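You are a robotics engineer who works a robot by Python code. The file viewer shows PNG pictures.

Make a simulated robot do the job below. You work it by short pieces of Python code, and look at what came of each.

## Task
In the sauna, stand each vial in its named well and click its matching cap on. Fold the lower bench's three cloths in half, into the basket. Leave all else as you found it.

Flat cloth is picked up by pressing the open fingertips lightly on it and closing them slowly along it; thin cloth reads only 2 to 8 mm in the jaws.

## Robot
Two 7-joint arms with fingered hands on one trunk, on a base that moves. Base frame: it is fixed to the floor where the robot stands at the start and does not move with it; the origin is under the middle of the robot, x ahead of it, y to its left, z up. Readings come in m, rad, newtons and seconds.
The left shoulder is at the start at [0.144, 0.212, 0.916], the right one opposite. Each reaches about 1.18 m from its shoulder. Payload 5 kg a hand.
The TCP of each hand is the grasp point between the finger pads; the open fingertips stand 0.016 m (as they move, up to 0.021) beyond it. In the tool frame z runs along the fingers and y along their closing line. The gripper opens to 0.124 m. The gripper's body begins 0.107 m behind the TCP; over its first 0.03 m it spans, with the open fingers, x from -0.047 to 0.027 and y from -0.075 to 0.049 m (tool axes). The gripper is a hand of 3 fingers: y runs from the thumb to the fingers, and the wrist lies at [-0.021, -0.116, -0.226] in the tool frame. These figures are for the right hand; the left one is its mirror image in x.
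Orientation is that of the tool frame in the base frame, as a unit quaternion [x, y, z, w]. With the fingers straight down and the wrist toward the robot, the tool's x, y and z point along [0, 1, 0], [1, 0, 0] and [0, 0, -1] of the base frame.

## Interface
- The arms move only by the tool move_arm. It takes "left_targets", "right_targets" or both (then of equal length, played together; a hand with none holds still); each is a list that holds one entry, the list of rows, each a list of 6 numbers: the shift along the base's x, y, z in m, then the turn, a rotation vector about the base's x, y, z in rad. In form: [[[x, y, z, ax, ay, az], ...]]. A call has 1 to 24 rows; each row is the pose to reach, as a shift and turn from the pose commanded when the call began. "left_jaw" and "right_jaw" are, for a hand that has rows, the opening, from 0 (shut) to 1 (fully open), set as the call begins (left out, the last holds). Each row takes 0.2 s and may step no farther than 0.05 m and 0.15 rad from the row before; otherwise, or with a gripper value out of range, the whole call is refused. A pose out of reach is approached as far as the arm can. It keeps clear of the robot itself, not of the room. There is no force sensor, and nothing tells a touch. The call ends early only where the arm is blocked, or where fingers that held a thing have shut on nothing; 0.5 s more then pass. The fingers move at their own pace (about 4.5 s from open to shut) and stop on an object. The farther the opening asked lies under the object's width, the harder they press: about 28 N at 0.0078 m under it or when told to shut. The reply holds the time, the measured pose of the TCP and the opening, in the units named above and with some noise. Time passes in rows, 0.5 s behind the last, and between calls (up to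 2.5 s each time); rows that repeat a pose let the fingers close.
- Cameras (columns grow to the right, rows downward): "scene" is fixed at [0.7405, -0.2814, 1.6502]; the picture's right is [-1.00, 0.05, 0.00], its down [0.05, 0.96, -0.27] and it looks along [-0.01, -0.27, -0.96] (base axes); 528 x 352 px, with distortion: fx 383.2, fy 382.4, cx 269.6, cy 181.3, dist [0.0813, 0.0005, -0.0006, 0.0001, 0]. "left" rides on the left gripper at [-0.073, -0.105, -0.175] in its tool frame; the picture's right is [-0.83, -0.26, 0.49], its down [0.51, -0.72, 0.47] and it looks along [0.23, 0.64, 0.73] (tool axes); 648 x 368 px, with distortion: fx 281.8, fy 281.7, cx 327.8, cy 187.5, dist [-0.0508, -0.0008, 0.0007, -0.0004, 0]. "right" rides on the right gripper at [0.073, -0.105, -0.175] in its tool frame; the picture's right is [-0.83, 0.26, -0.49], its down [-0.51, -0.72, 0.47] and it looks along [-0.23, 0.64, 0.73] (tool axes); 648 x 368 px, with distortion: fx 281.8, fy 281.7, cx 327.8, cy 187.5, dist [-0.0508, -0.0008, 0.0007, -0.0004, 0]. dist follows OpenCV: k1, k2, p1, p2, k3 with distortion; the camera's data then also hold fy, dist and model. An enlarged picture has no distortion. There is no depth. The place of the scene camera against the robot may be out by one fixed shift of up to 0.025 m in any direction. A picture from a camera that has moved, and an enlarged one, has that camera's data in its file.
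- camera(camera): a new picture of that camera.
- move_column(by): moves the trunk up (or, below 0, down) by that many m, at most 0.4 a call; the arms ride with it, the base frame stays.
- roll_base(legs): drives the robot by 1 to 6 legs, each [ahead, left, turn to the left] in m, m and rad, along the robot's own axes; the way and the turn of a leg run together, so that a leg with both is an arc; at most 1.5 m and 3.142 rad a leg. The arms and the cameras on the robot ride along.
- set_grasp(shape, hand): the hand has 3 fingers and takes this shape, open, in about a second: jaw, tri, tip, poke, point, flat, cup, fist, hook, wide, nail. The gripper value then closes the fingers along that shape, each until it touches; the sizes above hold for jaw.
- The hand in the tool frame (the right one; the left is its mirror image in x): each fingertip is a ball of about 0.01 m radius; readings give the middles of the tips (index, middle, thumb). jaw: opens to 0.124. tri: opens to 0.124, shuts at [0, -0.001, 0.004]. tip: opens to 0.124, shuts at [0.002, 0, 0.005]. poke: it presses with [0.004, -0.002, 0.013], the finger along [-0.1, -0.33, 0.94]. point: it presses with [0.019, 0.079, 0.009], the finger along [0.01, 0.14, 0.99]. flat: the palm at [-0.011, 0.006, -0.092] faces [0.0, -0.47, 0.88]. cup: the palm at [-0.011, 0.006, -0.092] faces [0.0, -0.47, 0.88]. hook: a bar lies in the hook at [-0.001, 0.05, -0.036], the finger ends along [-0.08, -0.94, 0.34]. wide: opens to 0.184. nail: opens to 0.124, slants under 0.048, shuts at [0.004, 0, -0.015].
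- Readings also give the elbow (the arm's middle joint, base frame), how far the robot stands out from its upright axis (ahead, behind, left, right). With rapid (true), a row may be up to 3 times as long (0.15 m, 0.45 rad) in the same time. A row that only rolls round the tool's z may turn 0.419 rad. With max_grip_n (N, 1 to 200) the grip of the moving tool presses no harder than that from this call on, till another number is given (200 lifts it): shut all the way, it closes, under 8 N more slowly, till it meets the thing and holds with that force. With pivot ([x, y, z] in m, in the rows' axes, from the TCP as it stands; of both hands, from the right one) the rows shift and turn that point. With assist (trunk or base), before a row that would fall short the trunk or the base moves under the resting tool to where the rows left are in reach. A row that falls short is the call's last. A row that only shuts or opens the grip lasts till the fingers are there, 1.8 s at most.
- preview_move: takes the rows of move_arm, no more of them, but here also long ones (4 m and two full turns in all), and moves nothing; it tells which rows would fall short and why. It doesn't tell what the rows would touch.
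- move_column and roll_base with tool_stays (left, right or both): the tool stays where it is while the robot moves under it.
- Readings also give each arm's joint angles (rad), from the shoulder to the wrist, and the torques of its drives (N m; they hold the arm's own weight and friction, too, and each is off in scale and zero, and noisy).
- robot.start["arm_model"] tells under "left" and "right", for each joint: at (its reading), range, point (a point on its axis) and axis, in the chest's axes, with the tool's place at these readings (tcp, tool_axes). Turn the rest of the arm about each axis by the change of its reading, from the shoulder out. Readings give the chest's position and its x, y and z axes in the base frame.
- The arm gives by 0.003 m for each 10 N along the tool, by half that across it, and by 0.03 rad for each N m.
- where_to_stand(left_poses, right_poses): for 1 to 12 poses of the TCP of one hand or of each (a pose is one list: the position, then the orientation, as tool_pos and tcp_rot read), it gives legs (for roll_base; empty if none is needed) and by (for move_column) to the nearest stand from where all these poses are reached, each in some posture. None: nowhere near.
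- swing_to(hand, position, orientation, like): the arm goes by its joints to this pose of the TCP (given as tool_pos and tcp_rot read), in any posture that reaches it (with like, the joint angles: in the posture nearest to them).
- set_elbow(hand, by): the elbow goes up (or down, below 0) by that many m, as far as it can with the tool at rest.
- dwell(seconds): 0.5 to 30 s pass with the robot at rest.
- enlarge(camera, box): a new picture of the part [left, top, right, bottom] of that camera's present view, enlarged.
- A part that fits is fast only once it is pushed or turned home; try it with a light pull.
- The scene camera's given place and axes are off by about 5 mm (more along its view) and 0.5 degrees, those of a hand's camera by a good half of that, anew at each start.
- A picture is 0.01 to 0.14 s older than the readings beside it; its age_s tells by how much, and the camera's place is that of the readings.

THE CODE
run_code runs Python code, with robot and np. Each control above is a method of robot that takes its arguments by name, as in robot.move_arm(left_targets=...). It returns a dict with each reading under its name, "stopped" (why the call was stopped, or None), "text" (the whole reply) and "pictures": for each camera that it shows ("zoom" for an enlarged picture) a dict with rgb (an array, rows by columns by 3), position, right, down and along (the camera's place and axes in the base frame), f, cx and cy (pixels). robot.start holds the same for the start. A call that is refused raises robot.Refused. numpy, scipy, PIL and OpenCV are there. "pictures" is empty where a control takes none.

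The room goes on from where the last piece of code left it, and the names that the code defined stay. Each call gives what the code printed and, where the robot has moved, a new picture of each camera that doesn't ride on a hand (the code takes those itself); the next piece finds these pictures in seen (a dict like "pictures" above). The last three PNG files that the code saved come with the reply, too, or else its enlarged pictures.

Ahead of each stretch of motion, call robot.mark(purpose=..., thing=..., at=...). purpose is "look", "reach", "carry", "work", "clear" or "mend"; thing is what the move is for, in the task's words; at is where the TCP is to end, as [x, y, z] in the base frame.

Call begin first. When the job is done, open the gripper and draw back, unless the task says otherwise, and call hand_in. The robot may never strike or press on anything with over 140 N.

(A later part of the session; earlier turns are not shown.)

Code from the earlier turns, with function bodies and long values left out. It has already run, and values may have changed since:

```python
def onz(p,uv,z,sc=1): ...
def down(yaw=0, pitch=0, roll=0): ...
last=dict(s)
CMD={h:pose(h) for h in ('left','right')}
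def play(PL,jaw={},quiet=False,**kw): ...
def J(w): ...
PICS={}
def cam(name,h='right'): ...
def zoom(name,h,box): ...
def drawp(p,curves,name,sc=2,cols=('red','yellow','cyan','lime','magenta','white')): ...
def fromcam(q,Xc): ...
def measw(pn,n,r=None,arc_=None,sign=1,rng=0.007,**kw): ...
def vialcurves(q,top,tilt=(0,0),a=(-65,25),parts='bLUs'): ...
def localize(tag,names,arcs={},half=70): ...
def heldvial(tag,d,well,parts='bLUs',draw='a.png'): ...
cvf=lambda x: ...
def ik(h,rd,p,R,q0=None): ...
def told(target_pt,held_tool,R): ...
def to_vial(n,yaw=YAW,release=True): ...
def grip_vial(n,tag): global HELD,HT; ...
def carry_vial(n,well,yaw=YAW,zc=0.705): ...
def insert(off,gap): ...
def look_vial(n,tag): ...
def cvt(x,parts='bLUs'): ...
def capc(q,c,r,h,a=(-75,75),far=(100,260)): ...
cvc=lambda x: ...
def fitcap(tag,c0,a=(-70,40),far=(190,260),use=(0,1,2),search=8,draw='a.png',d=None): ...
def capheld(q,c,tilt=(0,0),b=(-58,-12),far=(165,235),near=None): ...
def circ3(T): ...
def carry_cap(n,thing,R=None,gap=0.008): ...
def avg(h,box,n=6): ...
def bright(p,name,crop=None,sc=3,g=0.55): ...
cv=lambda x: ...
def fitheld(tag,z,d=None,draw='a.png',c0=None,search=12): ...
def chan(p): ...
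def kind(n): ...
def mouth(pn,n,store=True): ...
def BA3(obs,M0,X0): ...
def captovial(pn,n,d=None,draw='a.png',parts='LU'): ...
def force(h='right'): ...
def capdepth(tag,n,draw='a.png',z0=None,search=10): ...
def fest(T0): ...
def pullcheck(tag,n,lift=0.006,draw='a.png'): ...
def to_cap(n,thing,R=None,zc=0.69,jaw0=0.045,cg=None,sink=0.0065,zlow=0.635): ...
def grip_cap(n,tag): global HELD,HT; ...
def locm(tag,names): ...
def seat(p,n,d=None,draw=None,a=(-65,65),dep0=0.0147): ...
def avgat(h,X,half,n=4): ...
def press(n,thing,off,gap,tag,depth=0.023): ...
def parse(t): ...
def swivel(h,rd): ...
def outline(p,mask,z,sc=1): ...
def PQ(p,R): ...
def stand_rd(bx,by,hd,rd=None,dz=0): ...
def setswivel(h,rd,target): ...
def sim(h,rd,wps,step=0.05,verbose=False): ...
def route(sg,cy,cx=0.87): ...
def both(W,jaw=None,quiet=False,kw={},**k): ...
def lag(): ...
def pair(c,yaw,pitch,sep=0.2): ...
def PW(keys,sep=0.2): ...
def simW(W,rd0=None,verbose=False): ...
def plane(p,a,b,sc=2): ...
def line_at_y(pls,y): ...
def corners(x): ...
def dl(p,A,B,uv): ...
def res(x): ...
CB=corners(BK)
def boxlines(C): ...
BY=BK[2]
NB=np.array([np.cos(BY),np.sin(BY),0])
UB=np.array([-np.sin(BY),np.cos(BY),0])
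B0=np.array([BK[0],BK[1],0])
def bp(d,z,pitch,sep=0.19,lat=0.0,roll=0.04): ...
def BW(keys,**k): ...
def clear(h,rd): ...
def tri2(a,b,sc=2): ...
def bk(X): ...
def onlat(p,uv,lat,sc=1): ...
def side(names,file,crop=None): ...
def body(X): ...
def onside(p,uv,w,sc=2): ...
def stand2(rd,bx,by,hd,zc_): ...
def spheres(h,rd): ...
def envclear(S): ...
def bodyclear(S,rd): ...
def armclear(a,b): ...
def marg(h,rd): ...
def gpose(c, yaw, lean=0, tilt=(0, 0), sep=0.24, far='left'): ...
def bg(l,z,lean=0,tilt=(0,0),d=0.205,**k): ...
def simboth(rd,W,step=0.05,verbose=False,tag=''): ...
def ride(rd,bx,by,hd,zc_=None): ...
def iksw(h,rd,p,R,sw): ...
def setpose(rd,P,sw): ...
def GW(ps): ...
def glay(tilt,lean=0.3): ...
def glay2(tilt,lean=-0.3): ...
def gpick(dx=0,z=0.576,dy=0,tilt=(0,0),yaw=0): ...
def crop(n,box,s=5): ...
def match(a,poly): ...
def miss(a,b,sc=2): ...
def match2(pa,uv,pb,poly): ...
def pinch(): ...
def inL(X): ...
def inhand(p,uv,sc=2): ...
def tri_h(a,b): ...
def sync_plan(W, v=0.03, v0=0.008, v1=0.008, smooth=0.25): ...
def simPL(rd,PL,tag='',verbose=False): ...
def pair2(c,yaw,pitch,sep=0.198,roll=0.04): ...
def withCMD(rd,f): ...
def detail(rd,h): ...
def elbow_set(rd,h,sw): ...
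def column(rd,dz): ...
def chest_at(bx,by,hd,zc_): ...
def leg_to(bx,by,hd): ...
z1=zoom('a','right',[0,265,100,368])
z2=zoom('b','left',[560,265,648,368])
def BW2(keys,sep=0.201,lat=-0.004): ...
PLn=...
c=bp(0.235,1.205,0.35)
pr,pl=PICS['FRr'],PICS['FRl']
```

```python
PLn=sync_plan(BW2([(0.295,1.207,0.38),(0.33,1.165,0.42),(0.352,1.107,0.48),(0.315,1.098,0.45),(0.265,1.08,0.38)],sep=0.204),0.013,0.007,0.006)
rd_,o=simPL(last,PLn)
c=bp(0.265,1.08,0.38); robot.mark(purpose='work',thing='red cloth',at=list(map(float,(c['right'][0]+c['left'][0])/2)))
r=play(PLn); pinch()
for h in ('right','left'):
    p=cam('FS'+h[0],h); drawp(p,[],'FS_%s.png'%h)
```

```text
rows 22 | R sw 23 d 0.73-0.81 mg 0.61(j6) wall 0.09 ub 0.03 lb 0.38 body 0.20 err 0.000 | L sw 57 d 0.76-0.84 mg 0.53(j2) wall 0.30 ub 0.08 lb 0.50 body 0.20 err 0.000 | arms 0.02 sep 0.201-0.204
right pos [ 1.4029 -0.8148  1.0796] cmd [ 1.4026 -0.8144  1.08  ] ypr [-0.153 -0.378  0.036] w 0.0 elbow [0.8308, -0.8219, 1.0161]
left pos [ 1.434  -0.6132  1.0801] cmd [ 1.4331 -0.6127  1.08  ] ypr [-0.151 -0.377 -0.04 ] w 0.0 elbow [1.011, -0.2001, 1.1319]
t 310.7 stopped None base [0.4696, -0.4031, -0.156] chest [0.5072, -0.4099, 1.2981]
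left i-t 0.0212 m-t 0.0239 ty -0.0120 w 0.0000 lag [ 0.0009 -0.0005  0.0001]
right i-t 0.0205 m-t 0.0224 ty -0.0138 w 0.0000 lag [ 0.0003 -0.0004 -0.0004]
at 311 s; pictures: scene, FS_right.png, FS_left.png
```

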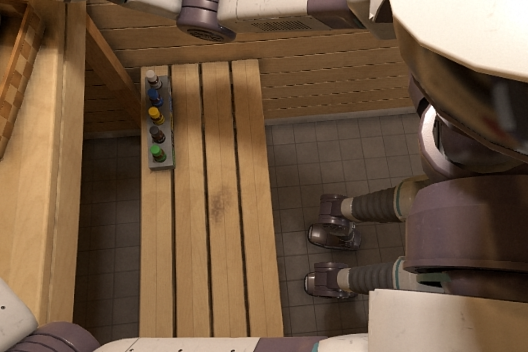

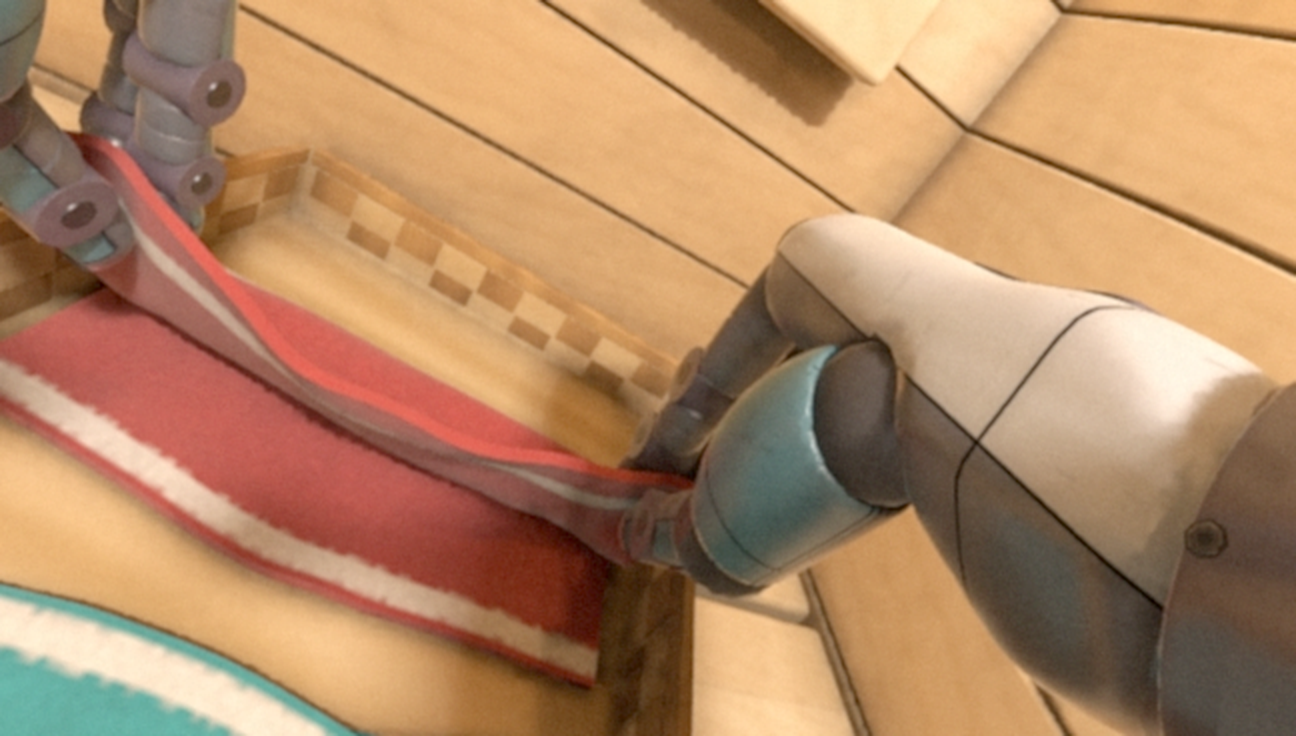

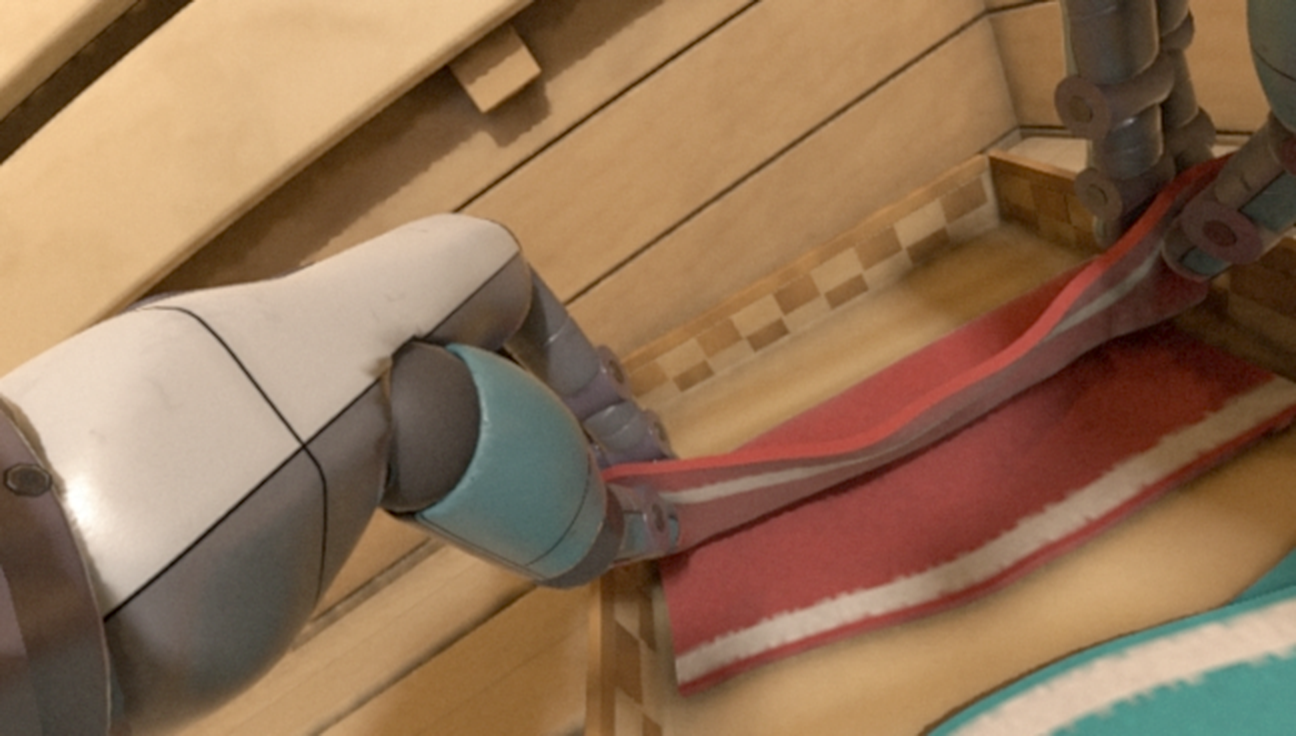

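```python
pr,pl=PICS['FSr'],PICS['FSl']
for z in (1.009,1.013):
    print(z,'R corner',bk(onz(pr,(593,686),z,2)),bk(onz(pl,(1305,415),z,2)),'L corner',bk(onz(pl,(682,694),z,2)),'hem',bk(onz(pr,(5,408),z,2)),bk(onz(pr,(260,570),z,2)),bk(onz(pl,(960,600),z,2)),'teal',bk(onz(pr,(180,635),z+0.004,2)),bk(onz(pl,(1100,650),z+0.004,2)))
print('fold',bk(onz(pr,(400,362),1.025,2)),bk(onz(pl,(900,362),1.025,2)))
print('walls',onlat(pl,(668,730),0.137,2),onlat(pr,(600,720),-0.133,2),bk(onz(pl,(586,730),1.049,2)),bk(onz(pr,(692,730),1.049,2)))
print(detail(last,'right'),bk(last['left_tool_pos']),bk(last['right_tool_pos']))
```

```text
1.009 R corner [ 0.228  -0.1212  1.009 ] [ 0.2293 -0.1108  1.009 ] L corner [0.2334 0.1293 1.009 ] hem [0.2298 0.1025 1.009 ] [0.2181 0.0037 1.009 ] [0.2237 0.0177 1.009 ] teal [0.1883 0.0086 1.013 ] [ 0.1896 -0.0082  1.013 ]
1.013 R corner [ 0.2254 -0.1195  1.013 ] [ 0.2267 -0.1079  1.013 ] L corner [0.2307 0.1273 1.013 ] hem [0.2272 0.0996 1.013 ] [0.2157 0.0029 1.013 ] [0.2212 0.018  1.013 ] teal [0.1865 0.0076 1.017 ] [ 0.1878 -0.0074  1.017 ]
fold [0.3296 0.0134 1.025 ] [ 0.3369 -0.0192  1.025 ]
walls [0.2215 0.137  1.0093] [ 0.2254 -0.133   0.9939] [0.2085 0.1471 1.049 ] [ 0.2013 -0.1411  1.049 ]
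[0.354, 0.208, 0.112, 0.066, 0.033, 0.096, 0.136, 0.111, 0.077, 0.065, 0.046, 0.131, 0.026] [0.266  0.0977 1.0801] [ 0.2654 -0.1063  1.0796]
at 311 s; pictures: none, as the robot has not moved
```

```python
PLn=sync_plan(BW2([(0.249,1.058,0.38),(0.251,1.036,0.38)],sep=0.205,lat=-0.002),0.009,0.006,0.004)
rd_,o=simPL(last,PLn); print(detail(rd_,'right'))
c=bp(0.251,1.036,0.38); robot.mark(purpose='work',thing='red cloth',at=list(map(float,(c['right'][0]+c['left'][0])/2)))
r=play(PLn); pinch()
for h in ('right','left'):
    p=cam('FT'+h[0],h); drawp(p,[],'FT_%s.png'%h)
```

```text
rows 7 | R sw 23 d 0.73-0.74 mg 0.73(j2) wall 0.09 ub 0.01 lb 0.36 body 0.20 err 0.000 | L sw 57 d 0.76-0.77 mg 0.63(j2) wall 0.31 ub 0.03 lb 0.47 body 0.20 err 0.000 | arms 0.02 sep 0.204-0.205
[0.364, 0.231, 0.124, 0.068, 0.01, 0.055, 0.093, 0.068, 0.035, 0.022, 0.003, 0.088, -0.016]
right pos [ 1.3896 -0.8108  1.0354] cmd [ 1.389  -0.8109  1.036 ] ypr [-0.153 -0.38   0.038] w 0.0 elbow [0.808, -0.821, 0.988]
left pos [ 1.4192 -0.6088  1.0361] cmd [ 1.4196 -0.6082  1.036 ] ypr [-0.151 -0.377 -0.04 ] w 0.0 elbow [0.9989, -0.188, 1.103]
t 312.6 stopped None base [0.4696, -0.4031, -0.156] chest [0.5071, -0.4098, 1.2981]
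left i-t 0.0212 m-t 0.0239 ty -0.0120 w 0.0000 lag [-0.0004 -0.0006  0.0001]
right i-t 0.0205 m-t 0.0224 ty -0.0138 w 0.0000 lag [ 0.0006  0.0001 -0.0006]
at 313 s; pictures: scene, FT_right.png, FT_left.png
```

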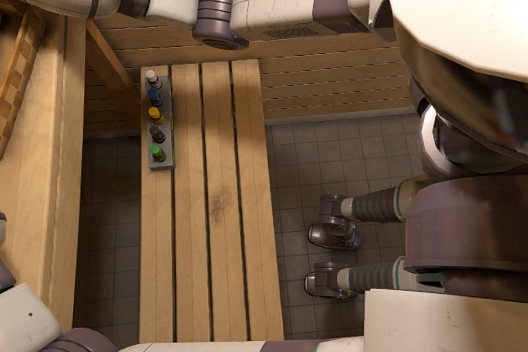

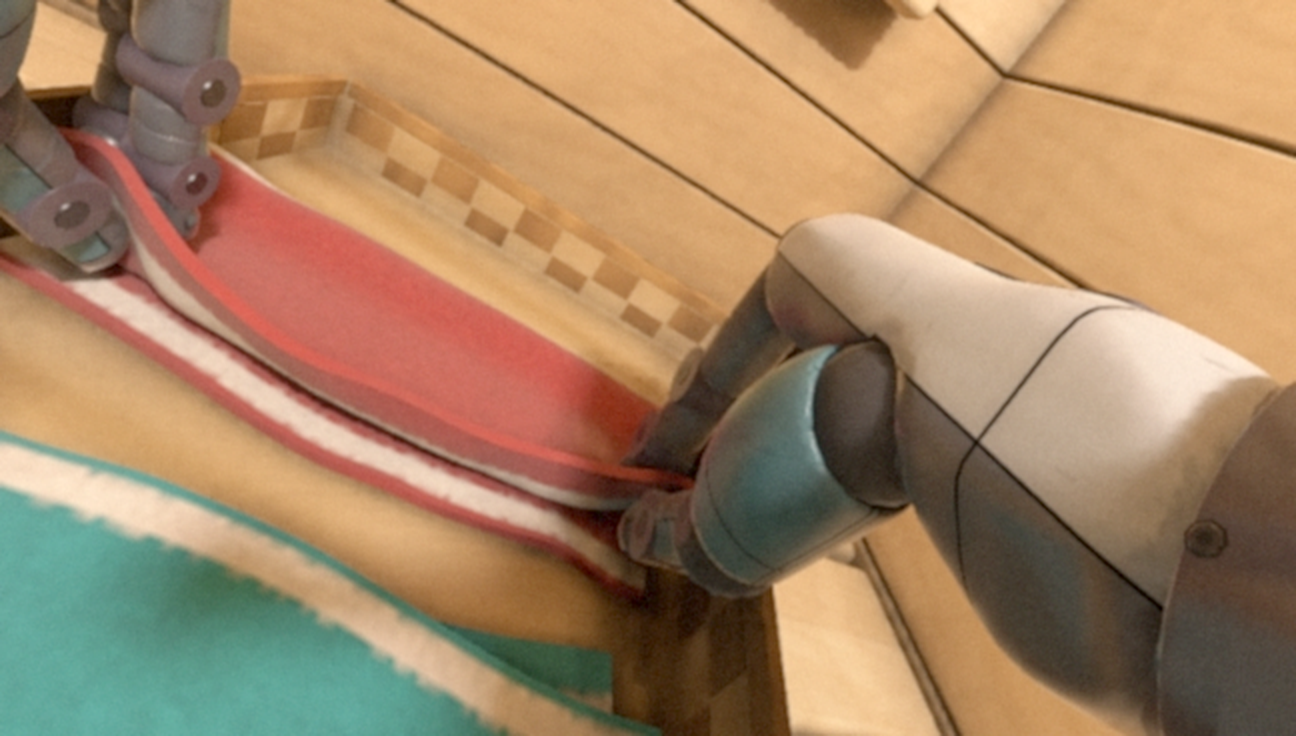

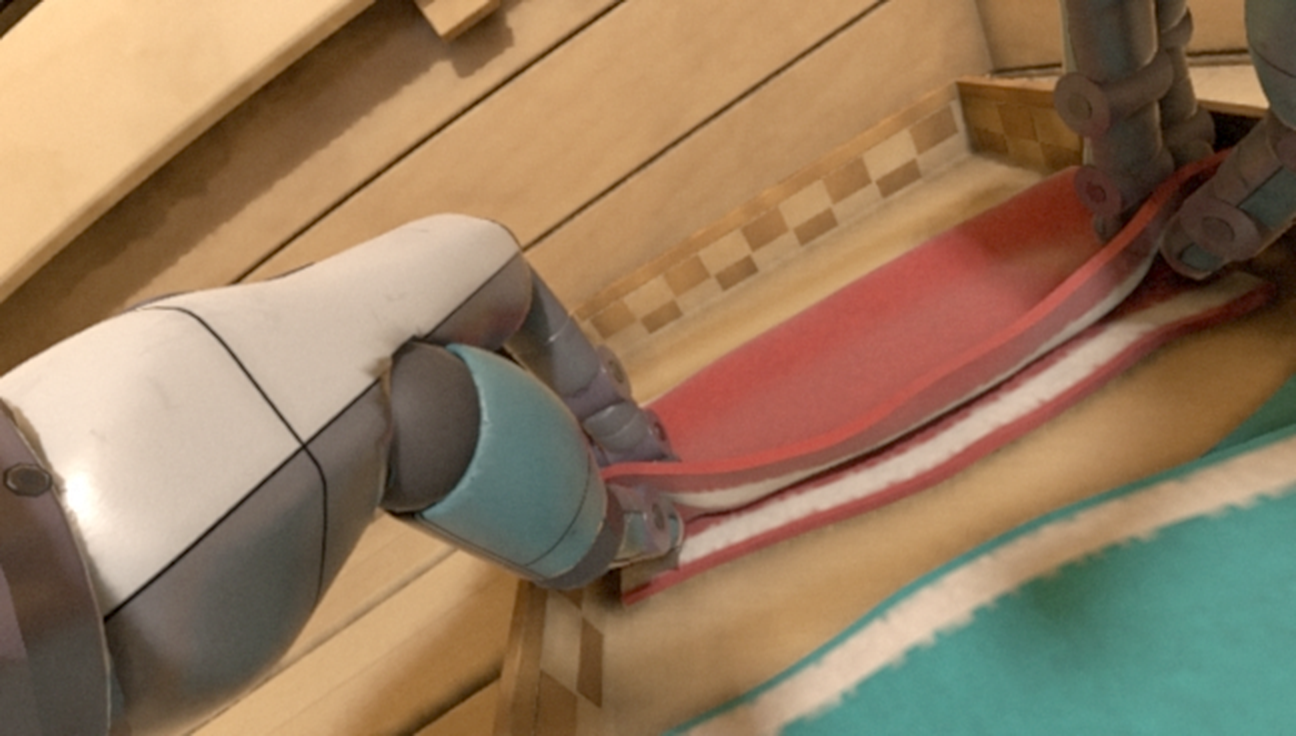

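```python
c=bp(0.19,1.17,0.3); robot.mark(purpose='clear',thing='red cloth',at=list(map(float,(c['right'][0]+c['left'][0])/2)))
A_=sync_plan(BW2([(0.247,1.046,0.36)],sep=0.205,lat=-0.002),0.0016,0.0016,0.0016)
old=dict(CMD); CMD.update({h:A_[h][-1] for h in A_})
B_=sync_plan(BW2([(0.232,1.08,0.34),(0.19,1.17,0.3)],sep=0.205,lat=-0.002),0.022,0.006,0.01); CMD.update(old)
PLn={h:A_[h]+B_[h] for h in A_}; print(len(A_['right']),len(PLn['right']))
r=play(PLn,{'right':J(0.042),'left':J(0.042)})
for h in ('right','left'):
    p=cam('FU'+h[0],h); drawp(p,[],'FU_%s.png'%h)
```

```text
7 15
right pos [ 1.3287 -0.8017  1.1691] cmd [ 1.3286 -0.8017  1.17  ] ypr [-0.156 -0.301  0.044] w 0.0416 elbow [0.8348, -0.845, 1.04]
left pos [ 1.3599 -0.599   1.1702] cmd [ 1.3593 -0.599   1.17  ] ypr [-0.149 -0.3   -0.039] w 0.0414 elbow [1.019, -0.1798, 1.1619]
t 316.0 stopped None base [0.4696, -0.4031, -0.156] chest [0.5071, -0.4098, 1.2986]
at 316 s; pictures: scene, FU_right.png, FU_left.png
```

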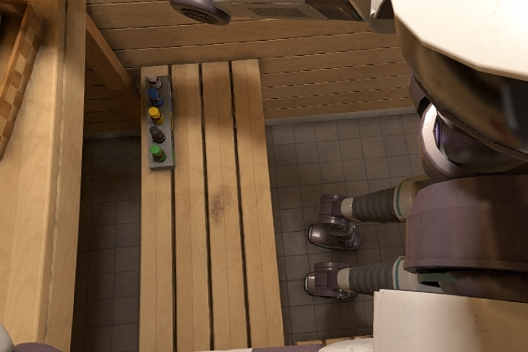

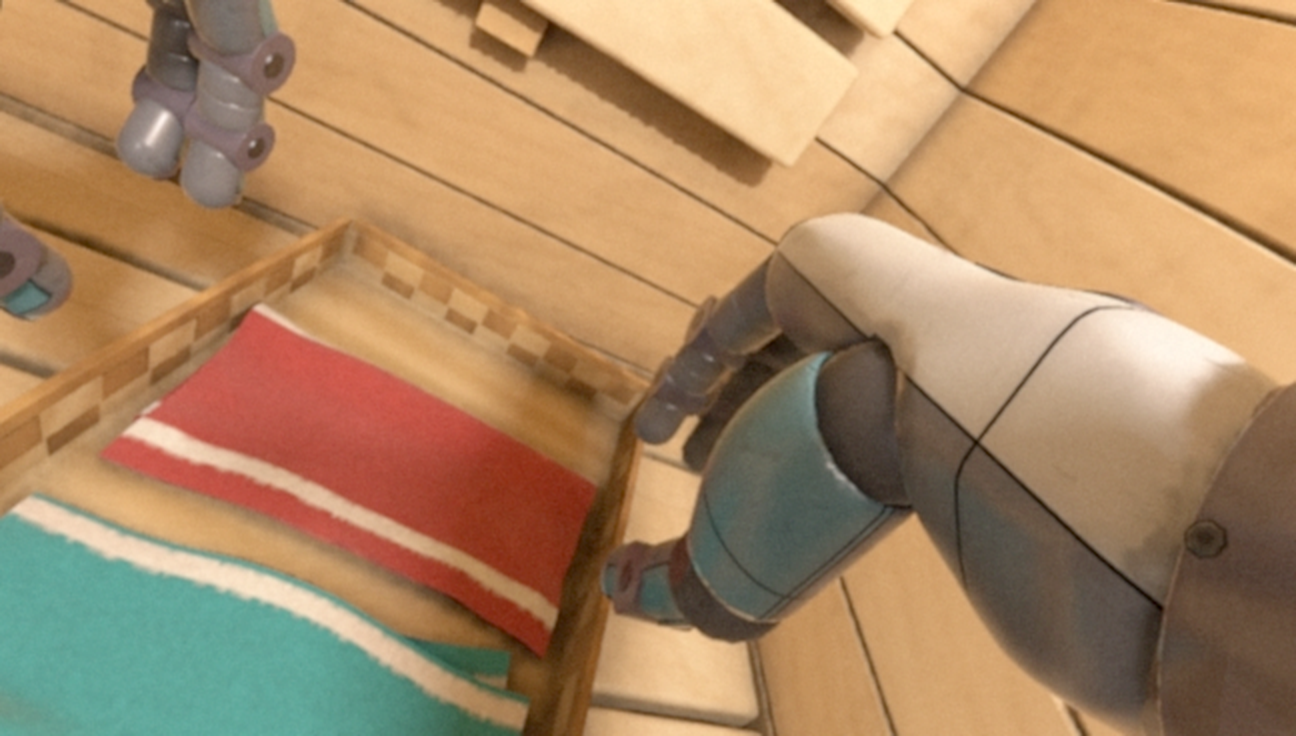

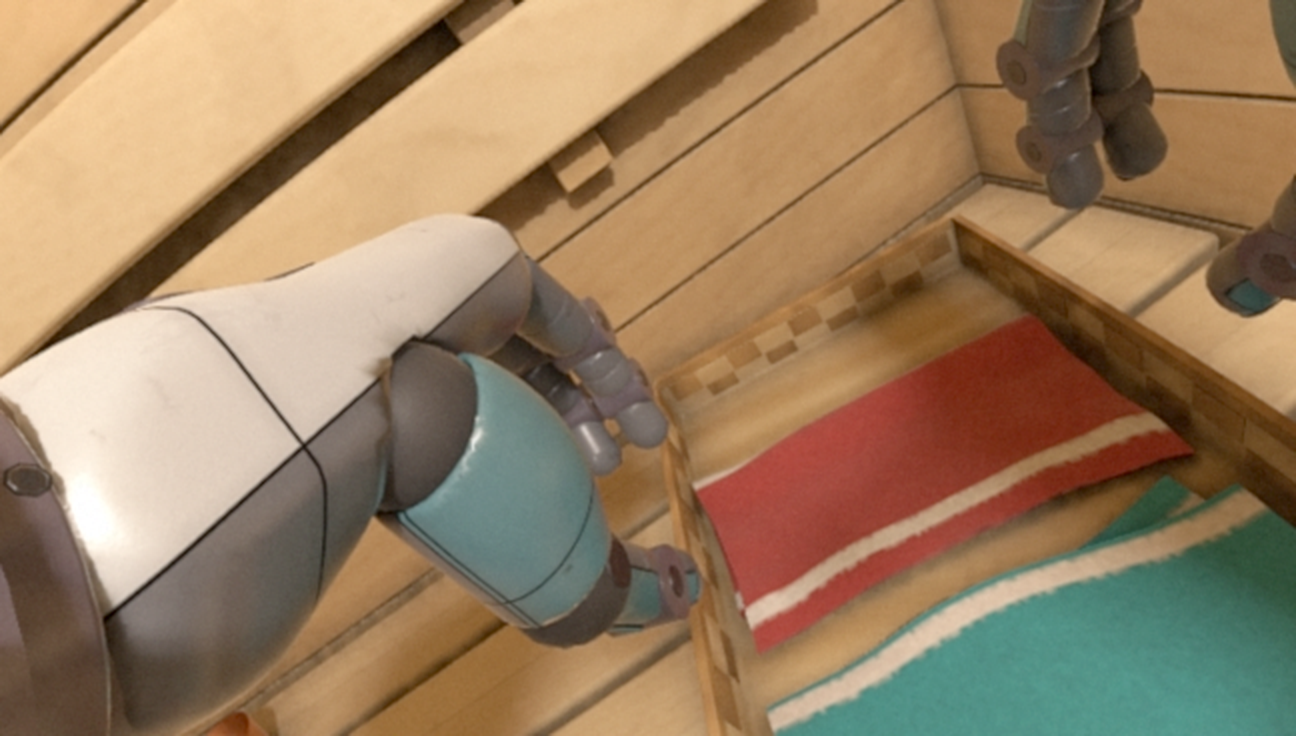

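```python
pr,pl=PICS['FUr'],PICS['FUl']
for n,a,b in [('top R',(542,655),(1194,453)),('top L',(103,456),(758,652)),('fold L',(257,305),(694,486)),('fold R',(598,487),(1031,315)),('bot L',(140,412),(740,610))]: print(n,bk(tri2((pr,a),(pl,b))[0]),bk(onz(pr,a,1.015,2)),bk(onz(pl,b,1.015,2)))
p=PICS['FFr']
for n,uv in [('grey nearR',(308,117)),('farR',(606,212)),('stripe R',(481,177)),('farL',(580,44)),('stripe L',(480,6)),('near edge',(345,12)),('near edge',(318,70)),('stool nl',(117,42)),('stool fl',(303,93))]: print(n,onz(p,uv,0.566 if 'stool' not in n else 0.245,2).round(3))
p=PICS['FIr']
for n,uv in [('grey nearR',(113,697)),('stripe R',(266,520)),('farL',(192,381)),('stripe L',(100,466)),('nearL',(0,560)),('bucket foot',(75,410)),('bucket foot',(40,450)),('bucket foot',(3,474))]: print(n,onz(p,uv,0.566,2).round(3))
p=PICS['FJr']
a=PICS['FKr']
print('bucket rim far',tri2((PICS['FIr'],(10,322)),(a,(432,207))))
print('ladle',tri2((PICS['REl'],(437,632)),(PICS['FIl'],(255,70))),tri2((PICS['FFr'],(1012,15)),(PICS['FIl'],(262,172))))
```

```text
top R [ 0.2089 -0.124   1.0015] [ 0.1988 -0.12    1.015 ] [ 0.2039 -0.1175  1.015 ]
top L [0.2141 0.1295 0.9938] [0.1987 0.1172 1.015 ] [0.2058 0.1238 1.015 ]
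fold L [0.3339 0.134  1.023 ] [0.3375 0.1372 1.015 ] [0.3468 0.1378 1.015 ]
fold R [ 0.3404 -0.1272  1.0112] [ 0.3321 -0.1256  1.015 ] [ 0.3409 -0.1261  1.015 ]
bot L [0.2379 0.1302 1.0053] [0.2286 0.1239 1.015 ] [0.2344 0.1277 1.015 ]
grey nearR [ 0.702 -0.061  0.566]
farR [ 1.054 -0.051  0.566]
stripe R [ 0.887 -0.066  0.566]
farL [1.032 0.356 0.566]
stripe L [0.861 0.326 0.566]
near edge [0.698 0.16  0.566]
near edge [0.694 0.023 0.566]
stool nl [0.344 0.37  0.245]
stool fl [0.621 0.396 0.245]
grey nearR [ 0.702 -0.058  0.566]
stripe R [ 0.89  -0.057  0.566]
farL [1.023 0.347 0.566]
stripe L [0.86  0.338 0.566]
nearL [0.709 0.336 0.566]
bucket foot [0.914 0.583 0.566]
bucket foot [0.838 0.545 0.566]
bucket foot [0.783 0.573 0.566]
bucket rim far (array([0.95  , 0.547 , 0.7302]), np.float64(0.004631671633386255))
ladle (array([ 1.5197, -0.1105,  1.0353]), np.float64(0.003380355974426339)) (array([ 1.1573, -0.2297,  1.0116]), np.float64(0.007566007122945203))
at 316 s; pictures: none, as the robot has not moved
```

```python
z1=zoom('G1','left',[530,170,648,290]); z2=zoom('G2','right',[0,170,130,290]); z3=zoom('G3','right',[190,285,310,368])
for z,n in ((z1,'z1'),(z2,'z2'),(z3,'z3')): drawp(z,[],n+'.png')
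```

```text
at 316 s; pictures: z1.png, z2.png, z3.png
```

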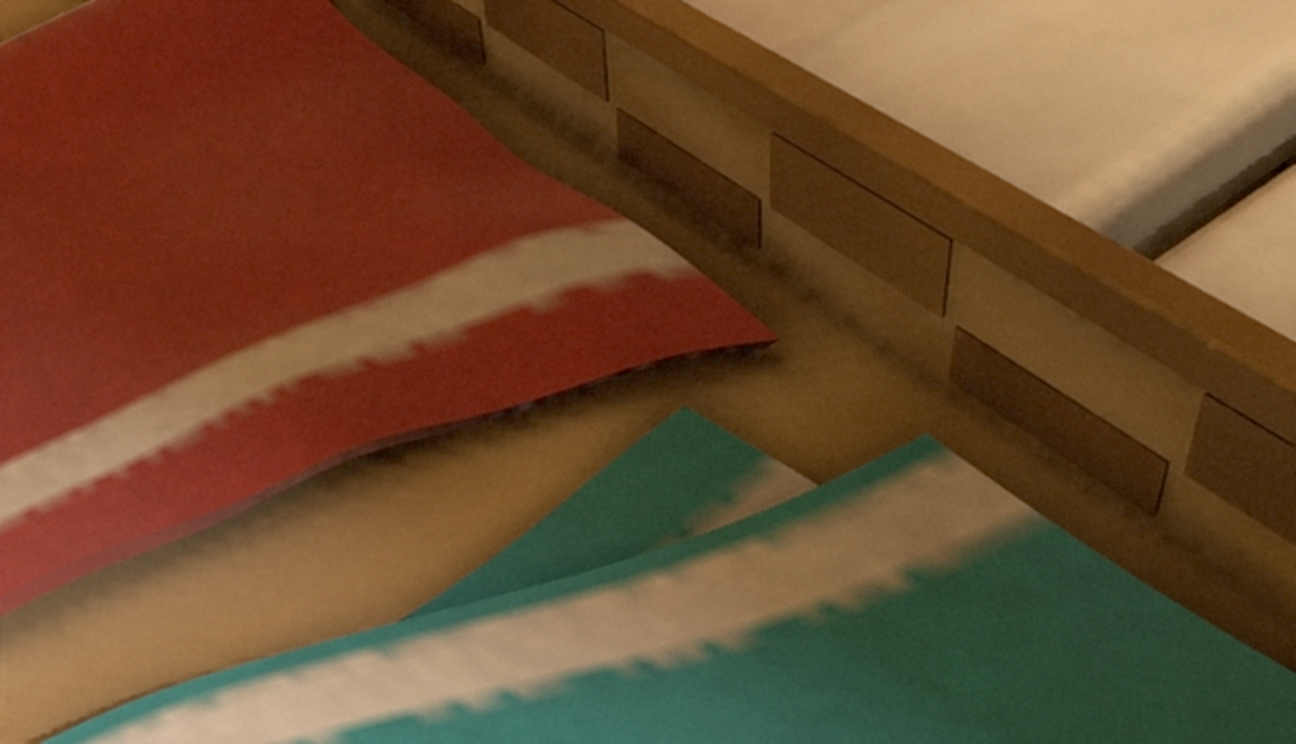

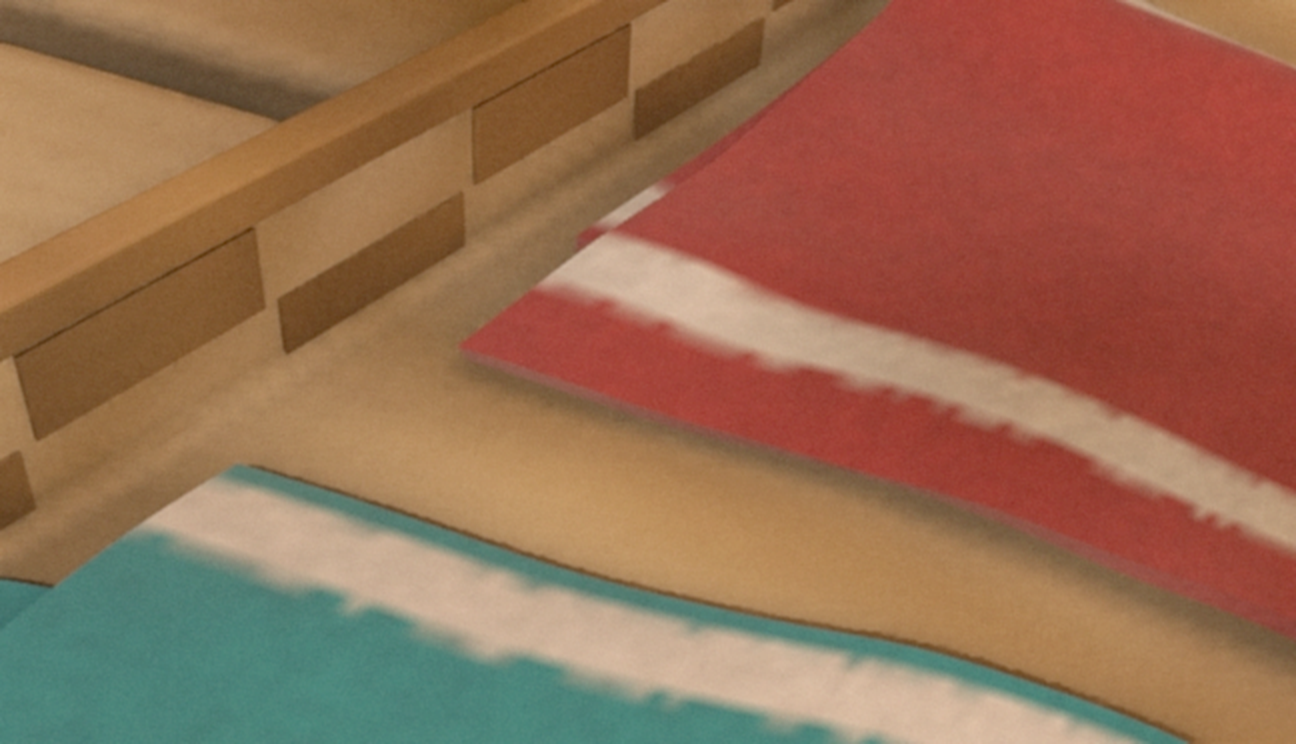

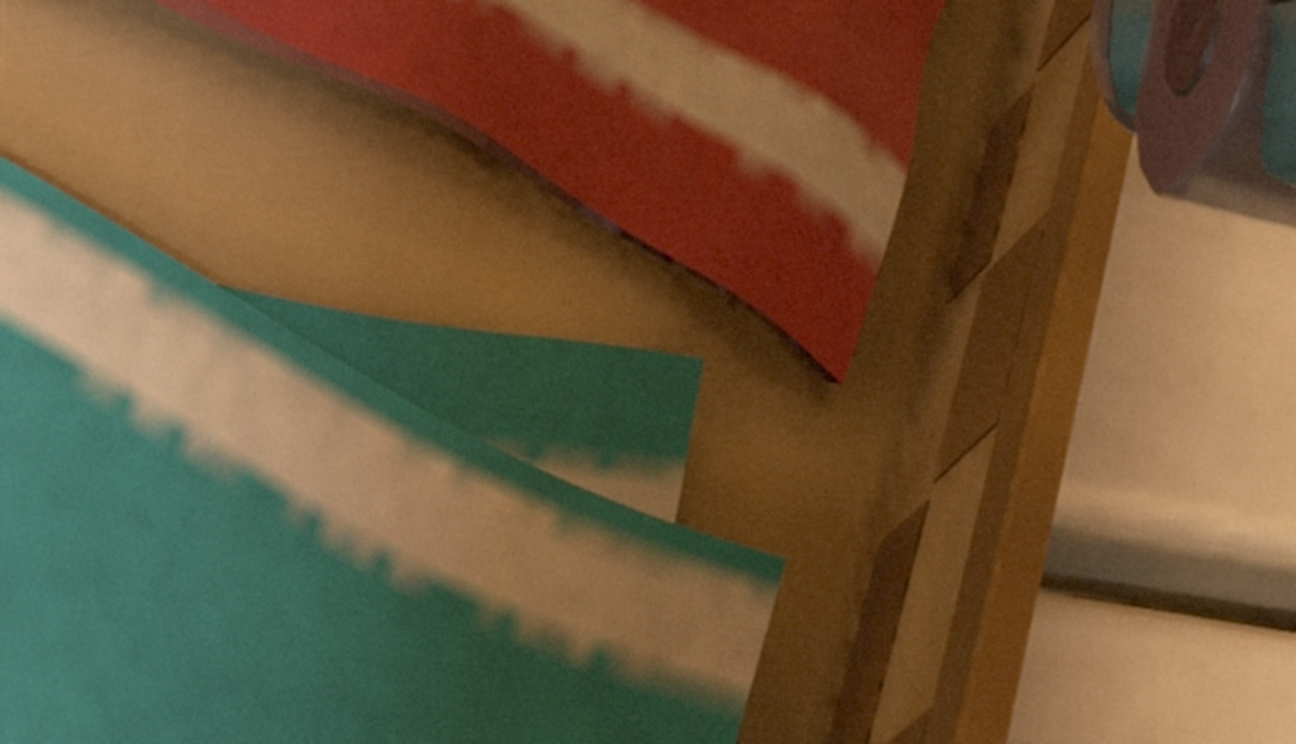

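```python
for n,p,uv,z in [('red top L',z2,(463,346),1.013),('red bot L',z2,(582,234),1.0115),('red top R',z1,(776,341),1.013),('red top R',z3,(838,381),1.013),('teal top R',z1,(930,435),1.013),('teal top R',z3,(783,558),1.013),('teal bot R',z1,(685,407),1.0115),('teal bot R',z3,(703,359),1.0115),('teal top L',z2,(237,464),1.013),('teal bot L hem',z2,(2,578),1.0115),('teal bot L hem',z2,(52,586),1.0115)]:
    print(n,bk(onz(p,uv,z,2)))
print(bk(tri2((z1,(776,341)),(z3,(838,381)))[0]),bk(tri2((z1,(930,435)),(z3,(783,558)))[0]),bk(tri2((z1,(685,407)),(z3,(703,359)))[0]))
pr,pl=PICS['FUr'],PICS['FUl']
for uv in [(150,478),(230,505),(300,532),(380,568),(450,597),(500,625)]: print('red hem',bk(onz(pr,uv,1.013,2)))
```

```text
red top L [0.1995 0.1197 1.013 ]
red bot L [0.2265 0.125  1.0115]
red top R [ 0.2049 -0.1185  1.013 ]
red top R [ 0.1983 -0.1213  1.013 ]
teal top R [ 0.1822 -0.1202  1.013 ]
teal top R [ 0.176  -0.1209  1.013 ]
teal bot R [ 0.2017 -0.1014  1.0115]
teal bot R [ 0.195  -0.104   1.0115]
teal top L [0.1709 0.1242 1.013 ]
teal bot L hem [0.1479 0.1299 1.0115]
teal bot L hem [0.149  0.1252 1.0115]
[ 0.21   -0.1259  0.9977] [ 0.1816 -0.1225  1.0078] [ 0.2056 -0.1071  0.998 ]
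red hem [0.2002 0.0946 1.013 ]
red hem [0.2054 0.0573 1.013 ]
red hem [0.2081 0.0218 1.013 ]
red hem [ 0.2083 -0.0222  1.013 ]
red hem [ 0.2095 -0.0619  1.013 ]
red hem [ 0.2062 -0.0929  1.013 ]
at 316 s; pictures: none, as the robot has not moved
```

```python
def fingerpose(h,d,l,z,pitch=-0.2,roll=0.0):
    # pose that puts the middle of the two fingertips over (d,l); z is the TCP height
    R=down(BY,pitch,roll); f=np.array(last[h+'_fingertips'])[:2].mean(0); o=R.apply(f); p=B0+d*NB+l*UB-[o[0],o[1],0]+[0,0,z]; return (p,R)
def FW(keys): return {h:[fingerpose(h,*k[i]) for k in keys] for i,h in enumerate(('right','left'))}
W=FW([((0.214,-0.094,1.07),(0.212,0.098,1.07)),((0.214,-0.094,1.028),(0.212,0.098,1.028))])
PLn=sync_plan(W,0.024,0.012,0.003); rd_,o=simPL(last,PLn); print(detail(rd_,'right'))
robot.mark(purpose='mend',thing='red cloth',at=list(map(float,(W['right'][-1][0]+W['left'][-1][0])/2)))
r=play(PLn); lag()
for h in ('right','left'):
    p=cam('FV'+h[0],h); drawp(p,[],'FV_%s.png'%h)
```

```text
rows 11 | R sw 26 d 0.69-0.78 mg 0.25(j6) wall 0.09 ub 0.03 lb 0.41 body 0.21 err 0.000 | L sw 53 d 0.72-0.82 mg 0.39(j6) wall 0.30 ub 0.03 lb 0.52 body 0.20 err 0.000 | arms -0.01 sep 0.185-0.204
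[0.341, 0.181, 0.098, 0.059, 0.056, 0.125, 0.163, 0.103, 0.032, 0.003, 0.021, 0.146, -0.022]
right pos [ 1.3271 -0.7867  1.0322] cmd [ 1.3261 -0.787   1.028 ] ypr [-0.147  0.189  0.005] w 0.0416 elbow [0.8669, -0.816, 1.0599]
left pos [ 1.3518 -0.6033  1.029 ] cmd [ 1.3519 -0.6039  1.028 ] ypr [-0.151  0.193 -0.   ] w 0.0414 elbow [1.0159, -0.2429, 1.1521]
t 318.6 stopped None base [0.4695, -0.4031, -0.156] chest [0.5059, -0.4096, 1.2975]
left lag [-0.0001  0.0006  0.001 ] tips [[-0.0091, 0.03, 0.0047], [0.016, 0.0303, 0.005], [-0.0001, -0.0323, 0.0042]] tq [48.12, -2.58, 0.62, 6.16, -1.2, 0.36, -0.23]
right lag [0.001  0.0003 0.0042] tips [[0.0089, 0.0299, 0.0046], [-0.016, 0.0298, 0.0034], [0.0003, -0.0319, 0.0039]] tq [37.73, 6.45, 6.46, 10.9, -0.03, 0.27, 0.27]
at 319 s; pictures: scene, FV_right.png, FV_left.png
```

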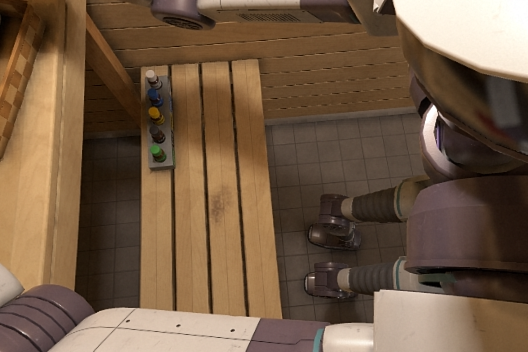

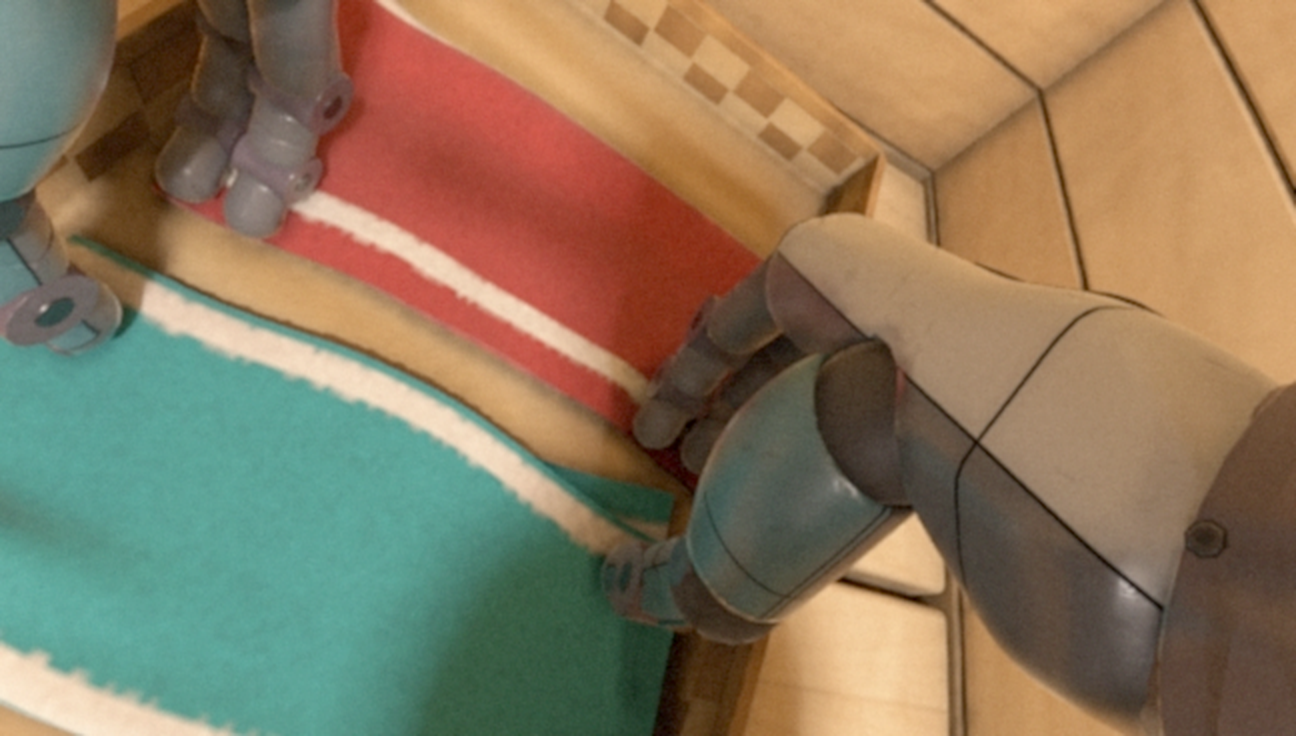

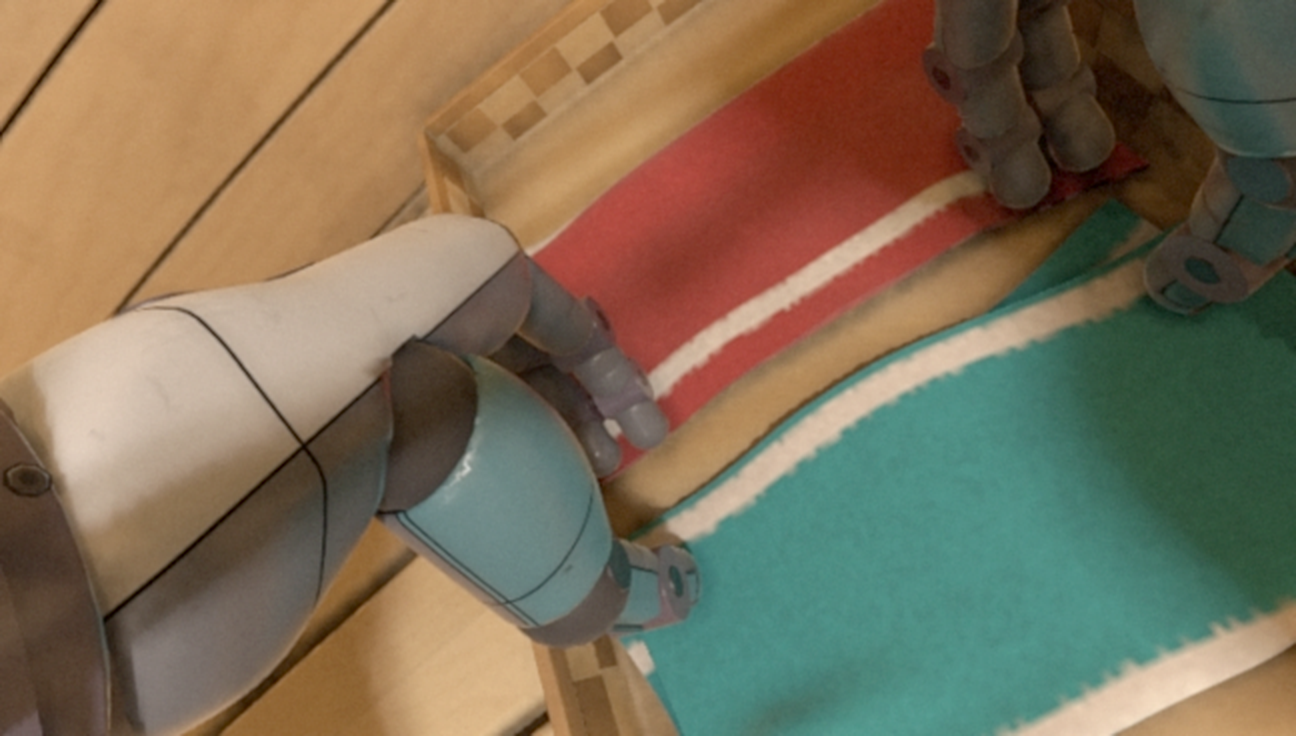

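```python
pr0,Rr0=CMD['right']; pl0,Rl0=CMD['left']
W={'right':[(pr0+0.003*NB+[0,0,0.0026],Rr0),(pr0+0.019*NB+[0,0,0.0036],Rr0),(pr0+0.0195*NB+[0,0,0.012],Rr0),(pr0+0.012*NB+[0,0,0.045],Rr0)],
   'left':[(pl0+0.003*NB+[0,0,-0.0005],Rl0),(pl0+0.020*NB+[0,0,0.0003],Rl0),(pl0+0.0205*NB+[0,0,0.012],Rl0),(pl0+0.012*NB+[0,0,0.045],Rl0)]}
PLn={h:[(CMD[h][0]*(1-t)+W[h][0][0]*t,W[h][0][1]) for t in (1,)]+[(W[h][0][0]*(1-t)+W[h][1][0]*t,W[h][0][1]) for t in (0.25,0.5,0.75,1,1)]+[W[h][2],((W[h][2][0]+W[h][3][0])/2,W[h][3][1]),W[h][3]] for h in W}
robot.mark(purpose='mend',thing='red cloth',at=list(map(float,(W['right'][1][0]+W['left'][1][0])/2)))
r=play(PLn)
for h in ('right','left'):
    p=cam('FW'+h[0],h); drawp(p,[],'FW_%s.png'%h)
```

```text
right pos [ 1.3375 -0.7893  1.0726] cmd [ 1.3379 -0.7888  1.073 ] ypr [-0.148  0.197  0.001] w 0.0418 elbow [0.8849, -0.813, 1.0898]
left pos [ 1.3634 -0.6057  1.0724] cmd [ 1.3637 -0.6057  1.073 ] ypr [-0.15   0.203 -0.002] w 0.0414 elbow [1.0221, -0.2571, 1.1801]
t 320.9 stopped None base [0.4695, -0.4031, -0.156] chest [0.5067, -0.4098, 1.2973]
at 321 s; pictures: scene, FW_right.png, FW_left.png
```

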